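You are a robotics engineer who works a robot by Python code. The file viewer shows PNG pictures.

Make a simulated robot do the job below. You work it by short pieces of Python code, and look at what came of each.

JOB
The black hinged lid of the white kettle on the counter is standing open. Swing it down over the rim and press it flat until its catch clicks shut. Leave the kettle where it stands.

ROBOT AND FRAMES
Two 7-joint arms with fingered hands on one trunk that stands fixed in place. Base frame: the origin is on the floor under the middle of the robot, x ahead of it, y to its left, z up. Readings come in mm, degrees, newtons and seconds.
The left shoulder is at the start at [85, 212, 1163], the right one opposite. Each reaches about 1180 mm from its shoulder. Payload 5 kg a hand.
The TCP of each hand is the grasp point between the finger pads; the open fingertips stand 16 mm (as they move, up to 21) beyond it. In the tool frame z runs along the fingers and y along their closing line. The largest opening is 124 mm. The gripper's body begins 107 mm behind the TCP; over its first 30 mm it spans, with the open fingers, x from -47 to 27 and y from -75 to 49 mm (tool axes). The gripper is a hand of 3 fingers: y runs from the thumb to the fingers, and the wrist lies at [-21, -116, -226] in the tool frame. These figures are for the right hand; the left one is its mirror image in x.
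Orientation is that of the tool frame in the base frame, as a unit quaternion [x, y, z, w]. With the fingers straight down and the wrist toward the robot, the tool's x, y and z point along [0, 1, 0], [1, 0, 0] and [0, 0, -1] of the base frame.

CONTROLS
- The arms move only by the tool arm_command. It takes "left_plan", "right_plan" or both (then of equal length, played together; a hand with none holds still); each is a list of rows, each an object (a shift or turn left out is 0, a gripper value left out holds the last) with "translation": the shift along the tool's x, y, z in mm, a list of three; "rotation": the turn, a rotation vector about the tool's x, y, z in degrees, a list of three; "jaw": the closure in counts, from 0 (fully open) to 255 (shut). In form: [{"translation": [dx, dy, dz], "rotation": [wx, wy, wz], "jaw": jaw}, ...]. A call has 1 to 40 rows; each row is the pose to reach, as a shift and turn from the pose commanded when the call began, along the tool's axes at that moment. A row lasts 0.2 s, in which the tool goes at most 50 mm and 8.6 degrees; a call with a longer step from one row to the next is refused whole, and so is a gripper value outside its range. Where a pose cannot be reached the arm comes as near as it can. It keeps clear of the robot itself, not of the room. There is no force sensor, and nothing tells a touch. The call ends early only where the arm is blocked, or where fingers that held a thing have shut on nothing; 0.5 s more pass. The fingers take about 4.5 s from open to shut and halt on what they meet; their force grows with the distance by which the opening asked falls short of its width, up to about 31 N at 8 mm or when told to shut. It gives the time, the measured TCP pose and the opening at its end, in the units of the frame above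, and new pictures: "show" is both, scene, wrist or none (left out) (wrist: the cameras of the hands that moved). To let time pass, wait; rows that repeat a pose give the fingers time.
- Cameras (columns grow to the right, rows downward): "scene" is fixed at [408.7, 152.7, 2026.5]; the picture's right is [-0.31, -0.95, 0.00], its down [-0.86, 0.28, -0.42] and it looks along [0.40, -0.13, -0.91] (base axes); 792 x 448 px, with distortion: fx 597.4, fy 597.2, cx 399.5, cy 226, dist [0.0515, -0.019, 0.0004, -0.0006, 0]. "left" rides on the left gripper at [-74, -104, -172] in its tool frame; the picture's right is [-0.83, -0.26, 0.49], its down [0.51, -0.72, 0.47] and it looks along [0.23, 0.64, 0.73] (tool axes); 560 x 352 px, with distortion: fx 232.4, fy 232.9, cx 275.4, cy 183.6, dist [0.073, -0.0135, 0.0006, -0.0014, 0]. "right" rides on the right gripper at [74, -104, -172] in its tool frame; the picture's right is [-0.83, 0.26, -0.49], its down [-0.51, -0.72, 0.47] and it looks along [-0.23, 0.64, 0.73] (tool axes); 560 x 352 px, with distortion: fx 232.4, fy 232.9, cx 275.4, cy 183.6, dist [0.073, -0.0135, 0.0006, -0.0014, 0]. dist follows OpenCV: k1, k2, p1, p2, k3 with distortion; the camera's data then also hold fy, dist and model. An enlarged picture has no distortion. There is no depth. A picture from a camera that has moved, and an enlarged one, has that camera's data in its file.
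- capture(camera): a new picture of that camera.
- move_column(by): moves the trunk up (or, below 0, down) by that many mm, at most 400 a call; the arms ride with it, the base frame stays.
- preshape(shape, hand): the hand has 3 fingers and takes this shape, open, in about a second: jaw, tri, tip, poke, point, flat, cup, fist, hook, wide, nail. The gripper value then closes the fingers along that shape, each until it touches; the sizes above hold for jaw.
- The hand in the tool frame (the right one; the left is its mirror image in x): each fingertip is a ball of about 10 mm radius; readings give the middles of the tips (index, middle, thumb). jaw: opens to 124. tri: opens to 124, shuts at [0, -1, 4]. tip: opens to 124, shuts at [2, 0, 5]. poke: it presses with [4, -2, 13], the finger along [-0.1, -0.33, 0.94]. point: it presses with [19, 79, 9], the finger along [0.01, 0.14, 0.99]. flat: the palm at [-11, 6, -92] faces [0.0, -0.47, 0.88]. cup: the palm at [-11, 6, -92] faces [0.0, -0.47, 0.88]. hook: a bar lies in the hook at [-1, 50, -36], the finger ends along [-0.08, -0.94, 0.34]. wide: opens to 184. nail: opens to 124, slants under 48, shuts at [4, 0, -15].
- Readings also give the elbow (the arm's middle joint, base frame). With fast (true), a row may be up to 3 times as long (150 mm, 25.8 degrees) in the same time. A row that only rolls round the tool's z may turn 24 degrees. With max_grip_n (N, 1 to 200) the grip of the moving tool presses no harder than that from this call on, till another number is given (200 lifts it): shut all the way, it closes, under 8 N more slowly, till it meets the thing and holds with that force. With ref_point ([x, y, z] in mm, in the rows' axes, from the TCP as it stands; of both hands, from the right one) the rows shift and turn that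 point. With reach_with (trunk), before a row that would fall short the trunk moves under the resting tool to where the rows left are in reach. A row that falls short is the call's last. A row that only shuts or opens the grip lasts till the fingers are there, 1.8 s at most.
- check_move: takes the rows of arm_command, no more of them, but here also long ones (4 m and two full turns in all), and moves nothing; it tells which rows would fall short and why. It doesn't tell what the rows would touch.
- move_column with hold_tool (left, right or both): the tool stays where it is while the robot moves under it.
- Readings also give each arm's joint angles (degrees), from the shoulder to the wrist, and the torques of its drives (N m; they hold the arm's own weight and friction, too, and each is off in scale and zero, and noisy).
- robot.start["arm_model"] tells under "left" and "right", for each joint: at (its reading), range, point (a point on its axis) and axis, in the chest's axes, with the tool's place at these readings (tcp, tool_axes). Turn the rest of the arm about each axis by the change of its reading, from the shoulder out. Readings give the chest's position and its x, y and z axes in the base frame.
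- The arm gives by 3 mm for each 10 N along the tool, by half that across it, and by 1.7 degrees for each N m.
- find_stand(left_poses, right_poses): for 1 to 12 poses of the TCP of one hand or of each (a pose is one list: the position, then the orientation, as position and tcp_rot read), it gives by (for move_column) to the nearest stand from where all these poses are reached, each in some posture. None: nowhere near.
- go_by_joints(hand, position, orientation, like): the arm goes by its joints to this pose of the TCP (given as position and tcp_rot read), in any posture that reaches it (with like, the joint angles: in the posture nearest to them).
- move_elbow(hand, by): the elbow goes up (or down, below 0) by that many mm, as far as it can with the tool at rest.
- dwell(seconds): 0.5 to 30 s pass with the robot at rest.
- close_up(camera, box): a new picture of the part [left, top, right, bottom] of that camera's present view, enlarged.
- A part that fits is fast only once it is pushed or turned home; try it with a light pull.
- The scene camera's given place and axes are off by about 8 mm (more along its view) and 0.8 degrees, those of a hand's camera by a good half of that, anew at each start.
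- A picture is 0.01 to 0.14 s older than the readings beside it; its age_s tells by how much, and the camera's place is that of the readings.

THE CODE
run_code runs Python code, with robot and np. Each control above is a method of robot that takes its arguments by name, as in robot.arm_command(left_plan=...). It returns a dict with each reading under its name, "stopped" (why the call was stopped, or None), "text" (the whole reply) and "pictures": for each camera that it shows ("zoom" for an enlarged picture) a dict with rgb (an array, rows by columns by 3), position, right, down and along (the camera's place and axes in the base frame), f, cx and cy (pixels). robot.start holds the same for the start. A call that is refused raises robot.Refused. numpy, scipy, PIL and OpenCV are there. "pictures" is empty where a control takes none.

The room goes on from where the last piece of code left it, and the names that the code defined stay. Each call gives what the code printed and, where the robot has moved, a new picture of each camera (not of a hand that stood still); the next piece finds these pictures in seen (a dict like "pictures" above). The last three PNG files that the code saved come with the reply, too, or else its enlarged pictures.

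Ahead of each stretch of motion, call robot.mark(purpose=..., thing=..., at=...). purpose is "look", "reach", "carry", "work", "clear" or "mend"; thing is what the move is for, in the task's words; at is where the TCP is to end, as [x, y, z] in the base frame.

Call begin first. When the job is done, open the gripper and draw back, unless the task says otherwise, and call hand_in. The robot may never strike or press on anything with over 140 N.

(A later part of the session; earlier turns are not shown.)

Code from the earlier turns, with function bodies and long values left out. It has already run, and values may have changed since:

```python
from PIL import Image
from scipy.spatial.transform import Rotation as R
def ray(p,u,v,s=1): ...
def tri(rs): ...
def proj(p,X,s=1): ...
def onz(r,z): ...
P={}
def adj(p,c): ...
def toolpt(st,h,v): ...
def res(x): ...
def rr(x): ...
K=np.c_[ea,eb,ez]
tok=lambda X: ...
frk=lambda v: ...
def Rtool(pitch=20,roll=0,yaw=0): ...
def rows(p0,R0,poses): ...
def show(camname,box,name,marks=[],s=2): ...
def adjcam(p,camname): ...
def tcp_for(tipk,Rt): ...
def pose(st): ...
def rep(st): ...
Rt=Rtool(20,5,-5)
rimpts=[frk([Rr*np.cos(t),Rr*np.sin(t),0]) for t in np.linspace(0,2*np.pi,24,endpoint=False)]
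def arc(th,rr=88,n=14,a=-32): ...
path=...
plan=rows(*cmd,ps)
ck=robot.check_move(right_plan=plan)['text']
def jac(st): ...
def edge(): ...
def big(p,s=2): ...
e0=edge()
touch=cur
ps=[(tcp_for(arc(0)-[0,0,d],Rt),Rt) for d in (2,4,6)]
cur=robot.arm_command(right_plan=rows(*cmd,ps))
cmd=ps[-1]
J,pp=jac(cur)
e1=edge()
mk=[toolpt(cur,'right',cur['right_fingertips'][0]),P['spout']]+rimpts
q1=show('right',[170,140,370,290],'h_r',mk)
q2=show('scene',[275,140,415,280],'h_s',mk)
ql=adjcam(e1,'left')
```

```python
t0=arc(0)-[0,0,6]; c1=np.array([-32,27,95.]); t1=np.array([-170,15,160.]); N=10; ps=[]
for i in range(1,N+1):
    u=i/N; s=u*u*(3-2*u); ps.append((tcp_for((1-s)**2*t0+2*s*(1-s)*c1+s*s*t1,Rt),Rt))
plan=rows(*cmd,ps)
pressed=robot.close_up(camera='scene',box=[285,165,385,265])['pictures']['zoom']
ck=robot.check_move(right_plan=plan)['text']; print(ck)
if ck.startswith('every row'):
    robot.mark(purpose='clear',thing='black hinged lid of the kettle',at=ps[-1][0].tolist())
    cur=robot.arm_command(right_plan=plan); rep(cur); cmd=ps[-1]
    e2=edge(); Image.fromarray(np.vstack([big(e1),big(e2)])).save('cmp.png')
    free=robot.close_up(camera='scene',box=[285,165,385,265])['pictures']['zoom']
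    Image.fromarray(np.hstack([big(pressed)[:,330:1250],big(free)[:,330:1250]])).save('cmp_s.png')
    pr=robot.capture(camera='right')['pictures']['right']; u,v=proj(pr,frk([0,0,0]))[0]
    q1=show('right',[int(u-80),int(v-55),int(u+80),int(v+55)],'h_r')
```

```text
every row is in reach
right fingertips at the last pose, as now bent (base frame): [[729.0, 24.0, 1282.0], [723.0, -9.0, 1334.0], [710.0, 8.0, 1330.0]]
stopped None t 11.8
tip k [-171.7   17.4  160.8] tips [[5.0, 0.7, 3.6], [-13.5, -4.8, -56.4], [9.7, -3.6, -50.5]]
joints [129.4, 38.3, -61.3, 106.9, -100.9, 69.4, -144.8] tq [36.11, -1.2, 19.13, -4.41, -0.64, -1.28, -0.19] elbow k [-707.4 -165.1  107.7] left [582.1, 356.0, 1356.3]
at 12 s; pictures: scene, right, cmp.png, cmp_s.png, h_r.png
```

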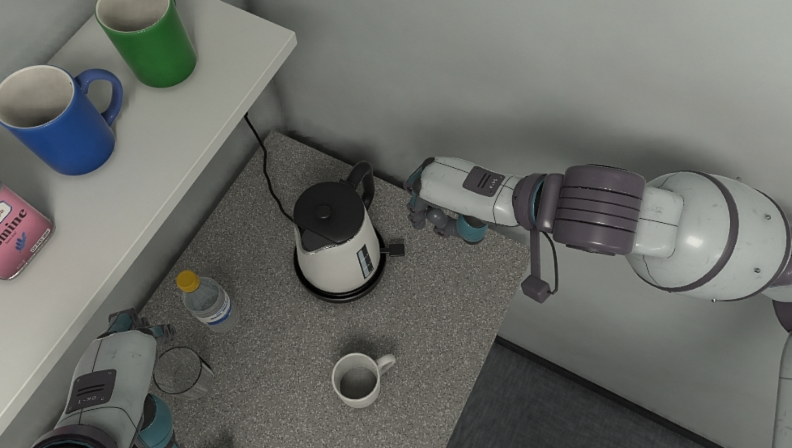

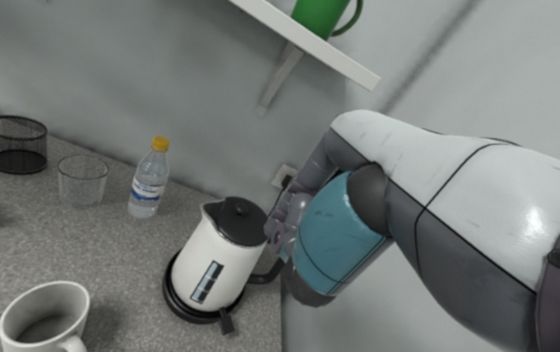

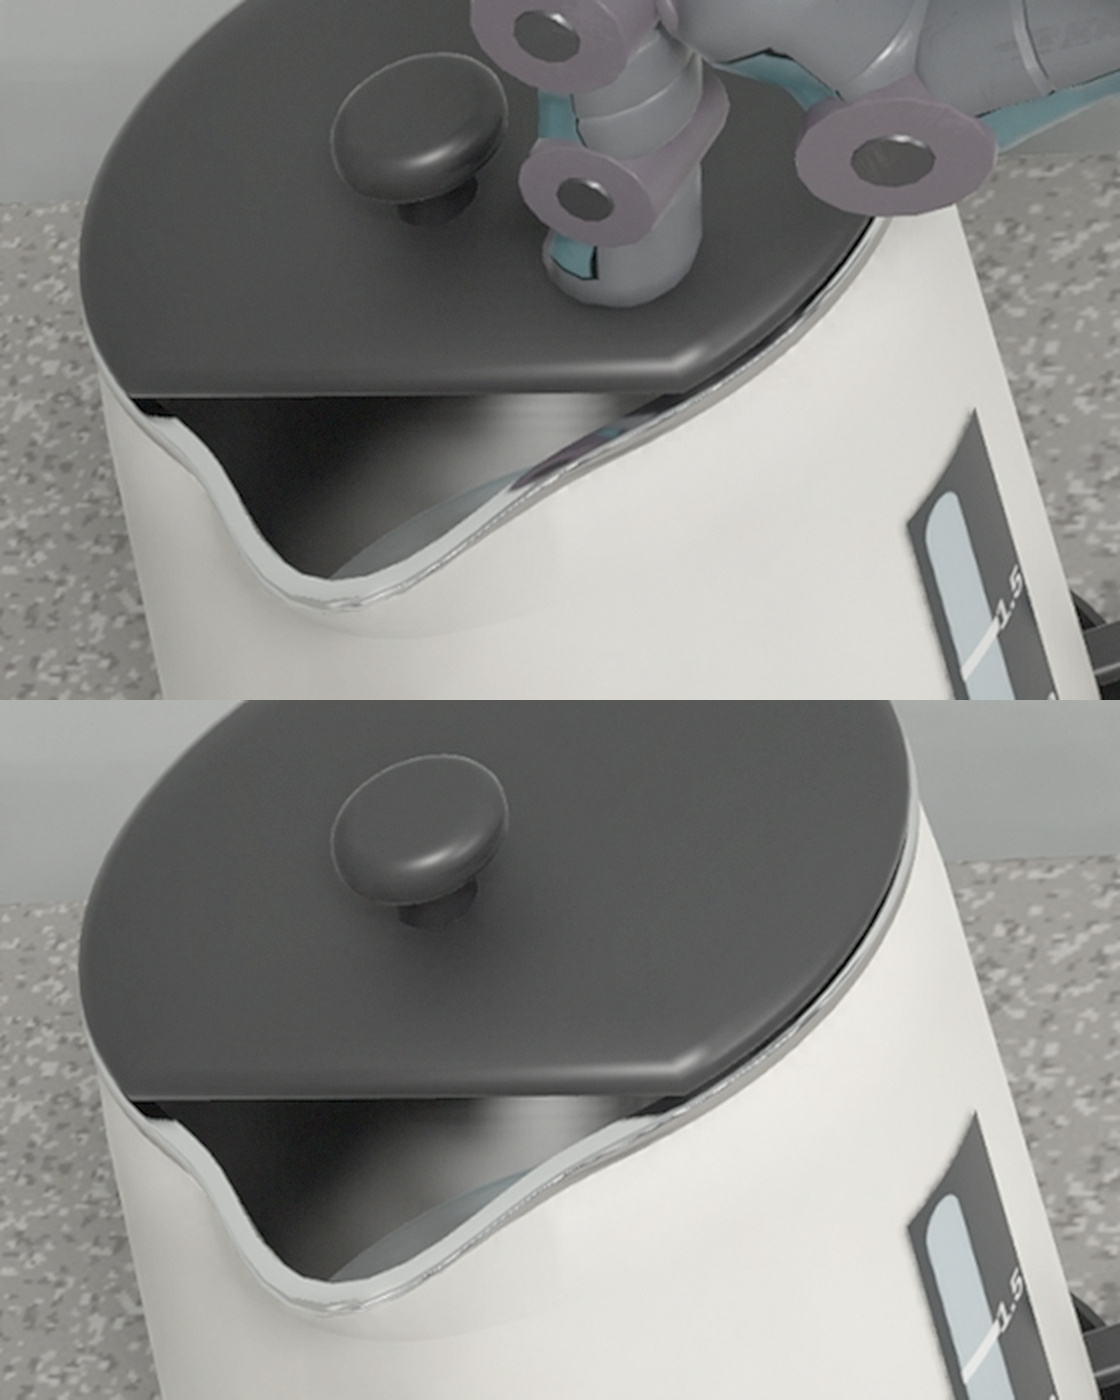

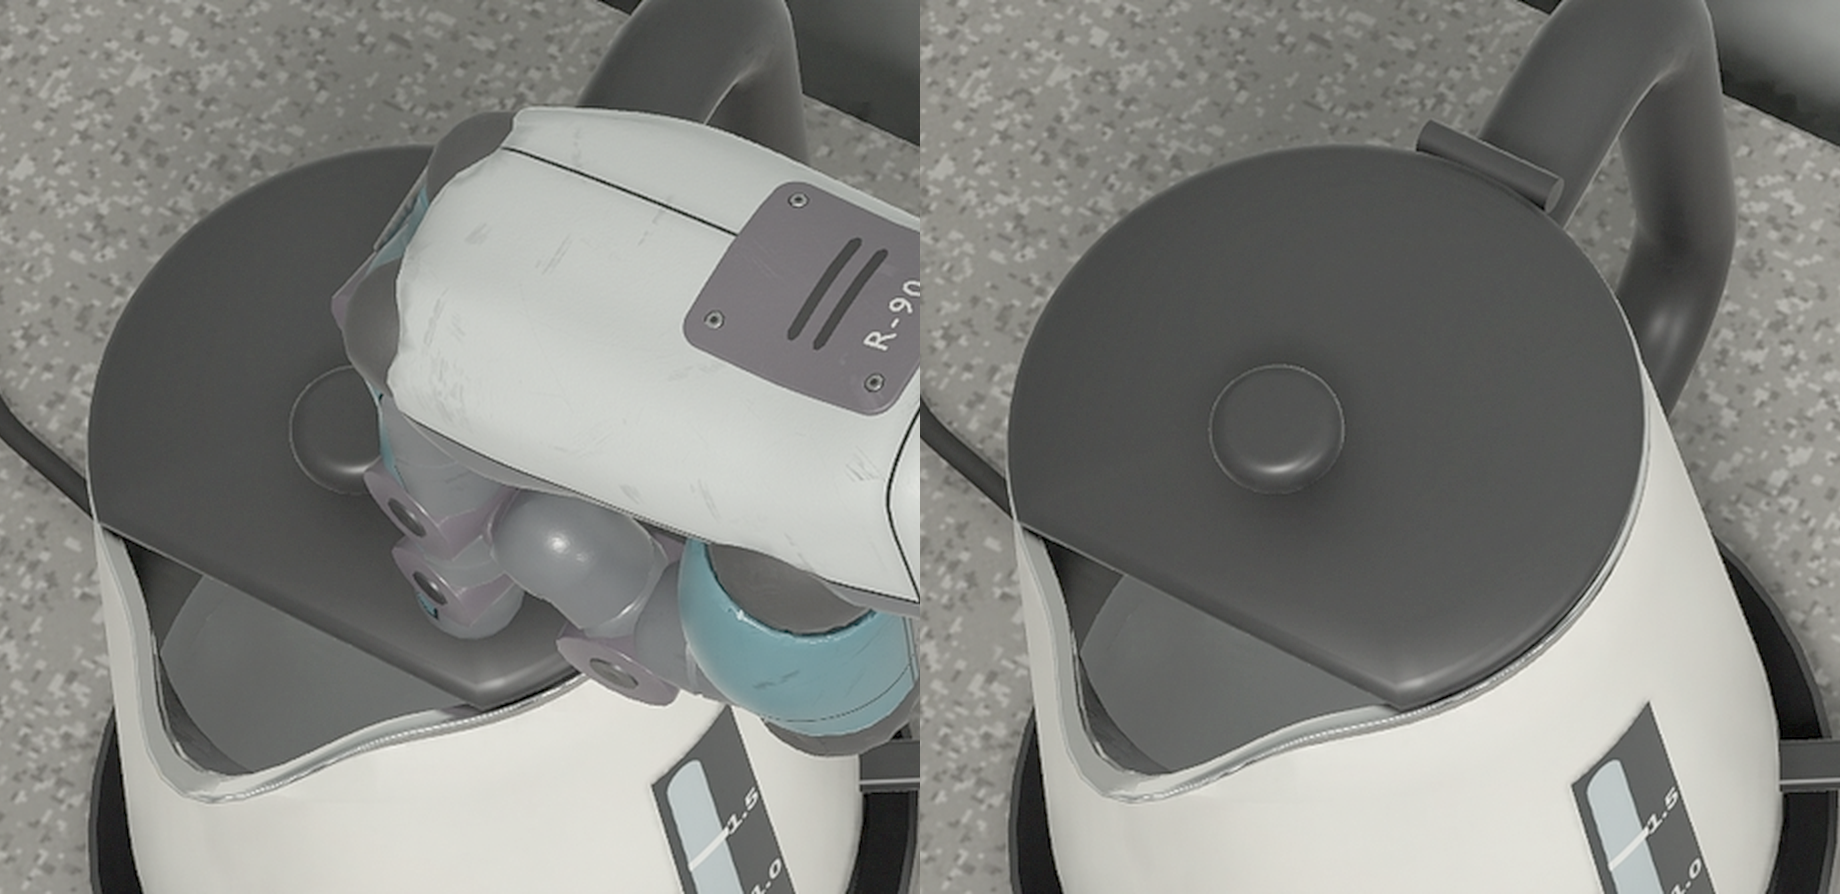

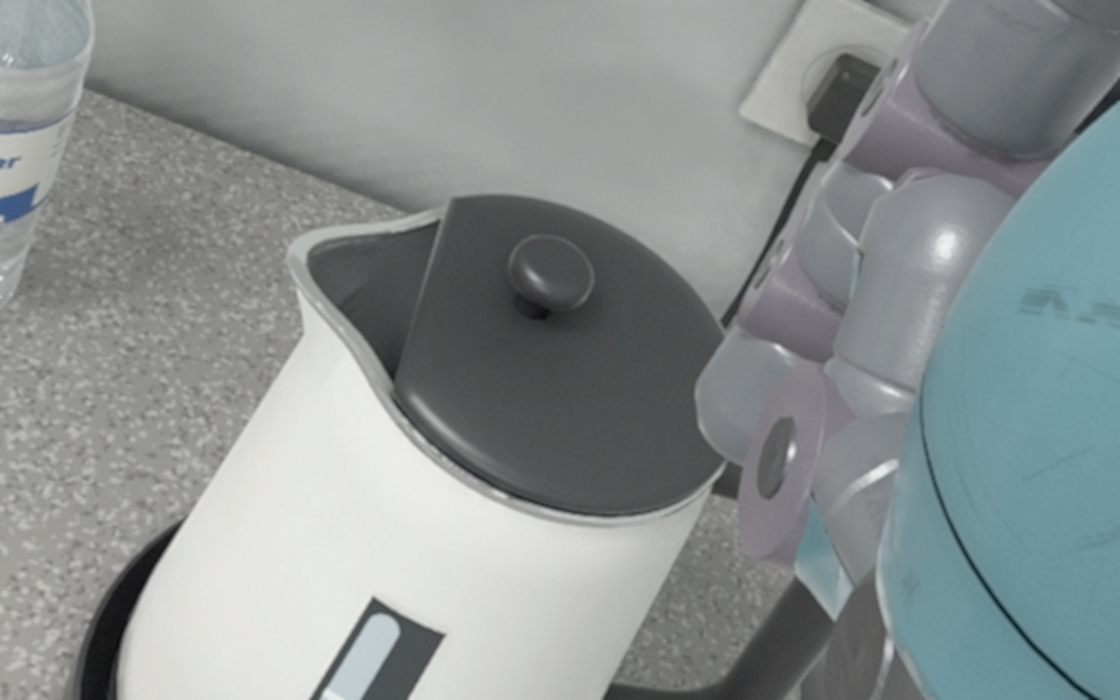

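```python
from scipy.ndimage import map_coordinates
u,v=proj(pr,frk([-55,0,0]))[0]
pz=robot.close_up(camera='right',box=[int(u-28),int(v-20),int(u+36),int(v+14)])['pictures']['zoom']; qz=adjcam(pz,'right')
Image.fromarray(big(pz)).save('seam.png')
az=np.radians(np.linspace(115,235,1200)); zz=np.linspace(14,-14,420)
AZ,ZZ=np.meshgrid(az,zz)
uv=proj(qz,frk(np.c_[(60*np.cos(AZ)).ravel(),(60*np.sin(AZ)).ravel(),ZZ.ravel()]))
un=np.stack([map_coordinates(pz['rgb'][...,c].astype(float),[uv[:,1],uv[:,0]],order=3) for c in range(3)],-1).reshape(420,1200,3)
Image.fromarray(((np.clip(un,0,255)/255)**0.6*255).astype('uint8')).save('unwrap.png')
```

```text
at 12 s; pictures: seam.png, unwrap.png
```

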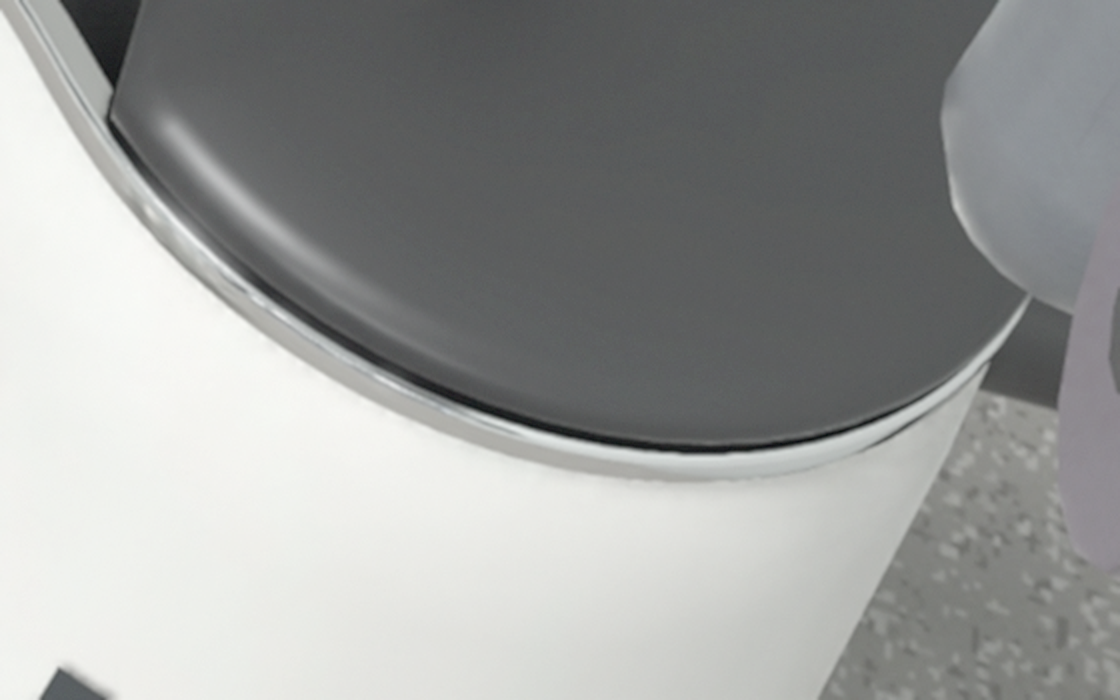

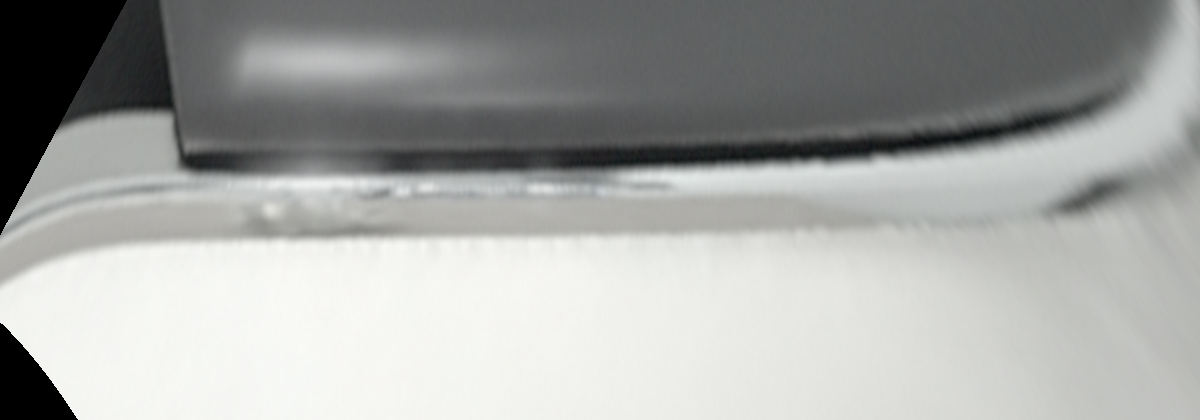

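```python
robot.mark(purpose='clear',thing='black hinged lid of the kettle',at=list(cur['right_position']))
cur=robot.preshape(shape='jaw',hand='right'); rep(cur); print(cur['right_gripper_width'])
z=robot.close_up(camera='scene',box=[270,130,430,310])
```

```text
stopped None t 12.7
tip k [-106.2   12.2  183.6] tips [[8.1, 69.9, 3.7], [-15.2, 67.8, 4.9], [1.6, -68.1, 3.2]]
joints [129.4, 38.3, -61.3, 106.8, -100.7, 69.5, -144.9] tq [35.8, -0.12, 19.98, -3.65, -0.84, -1.55, -0.15] elbow k [-707.3 -165.6  110. ] left [582.3, 356.2, 1356.2]
113.1
at 13 s; pictures: scene, right, 046_zoom.png
```

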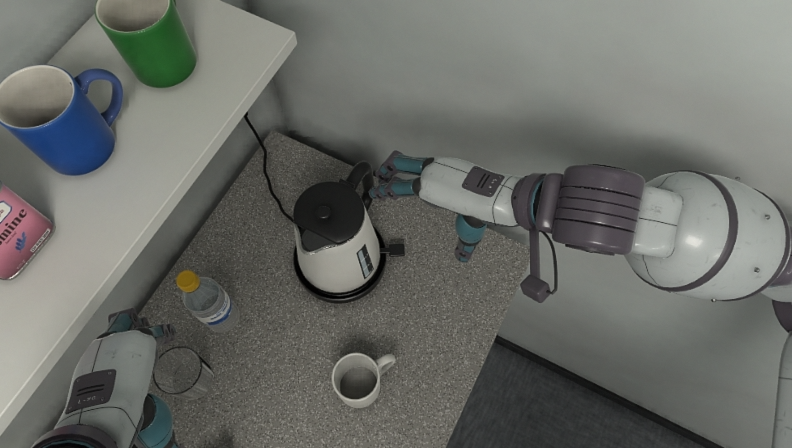

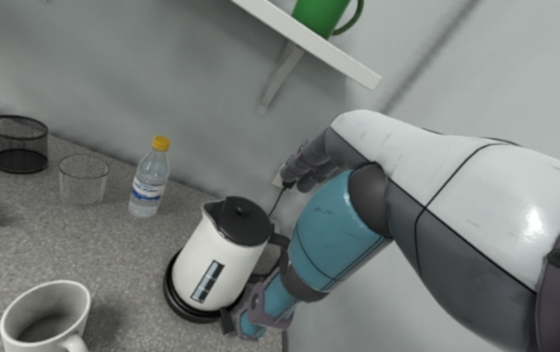

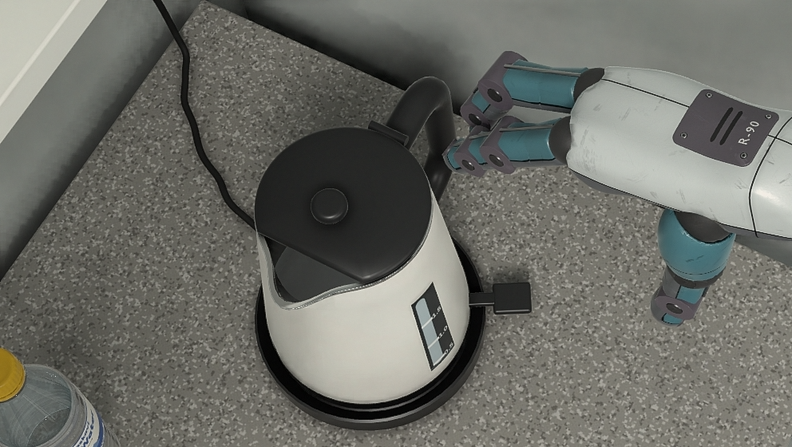

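Request:
hand_in()

```text
Handed in.
```

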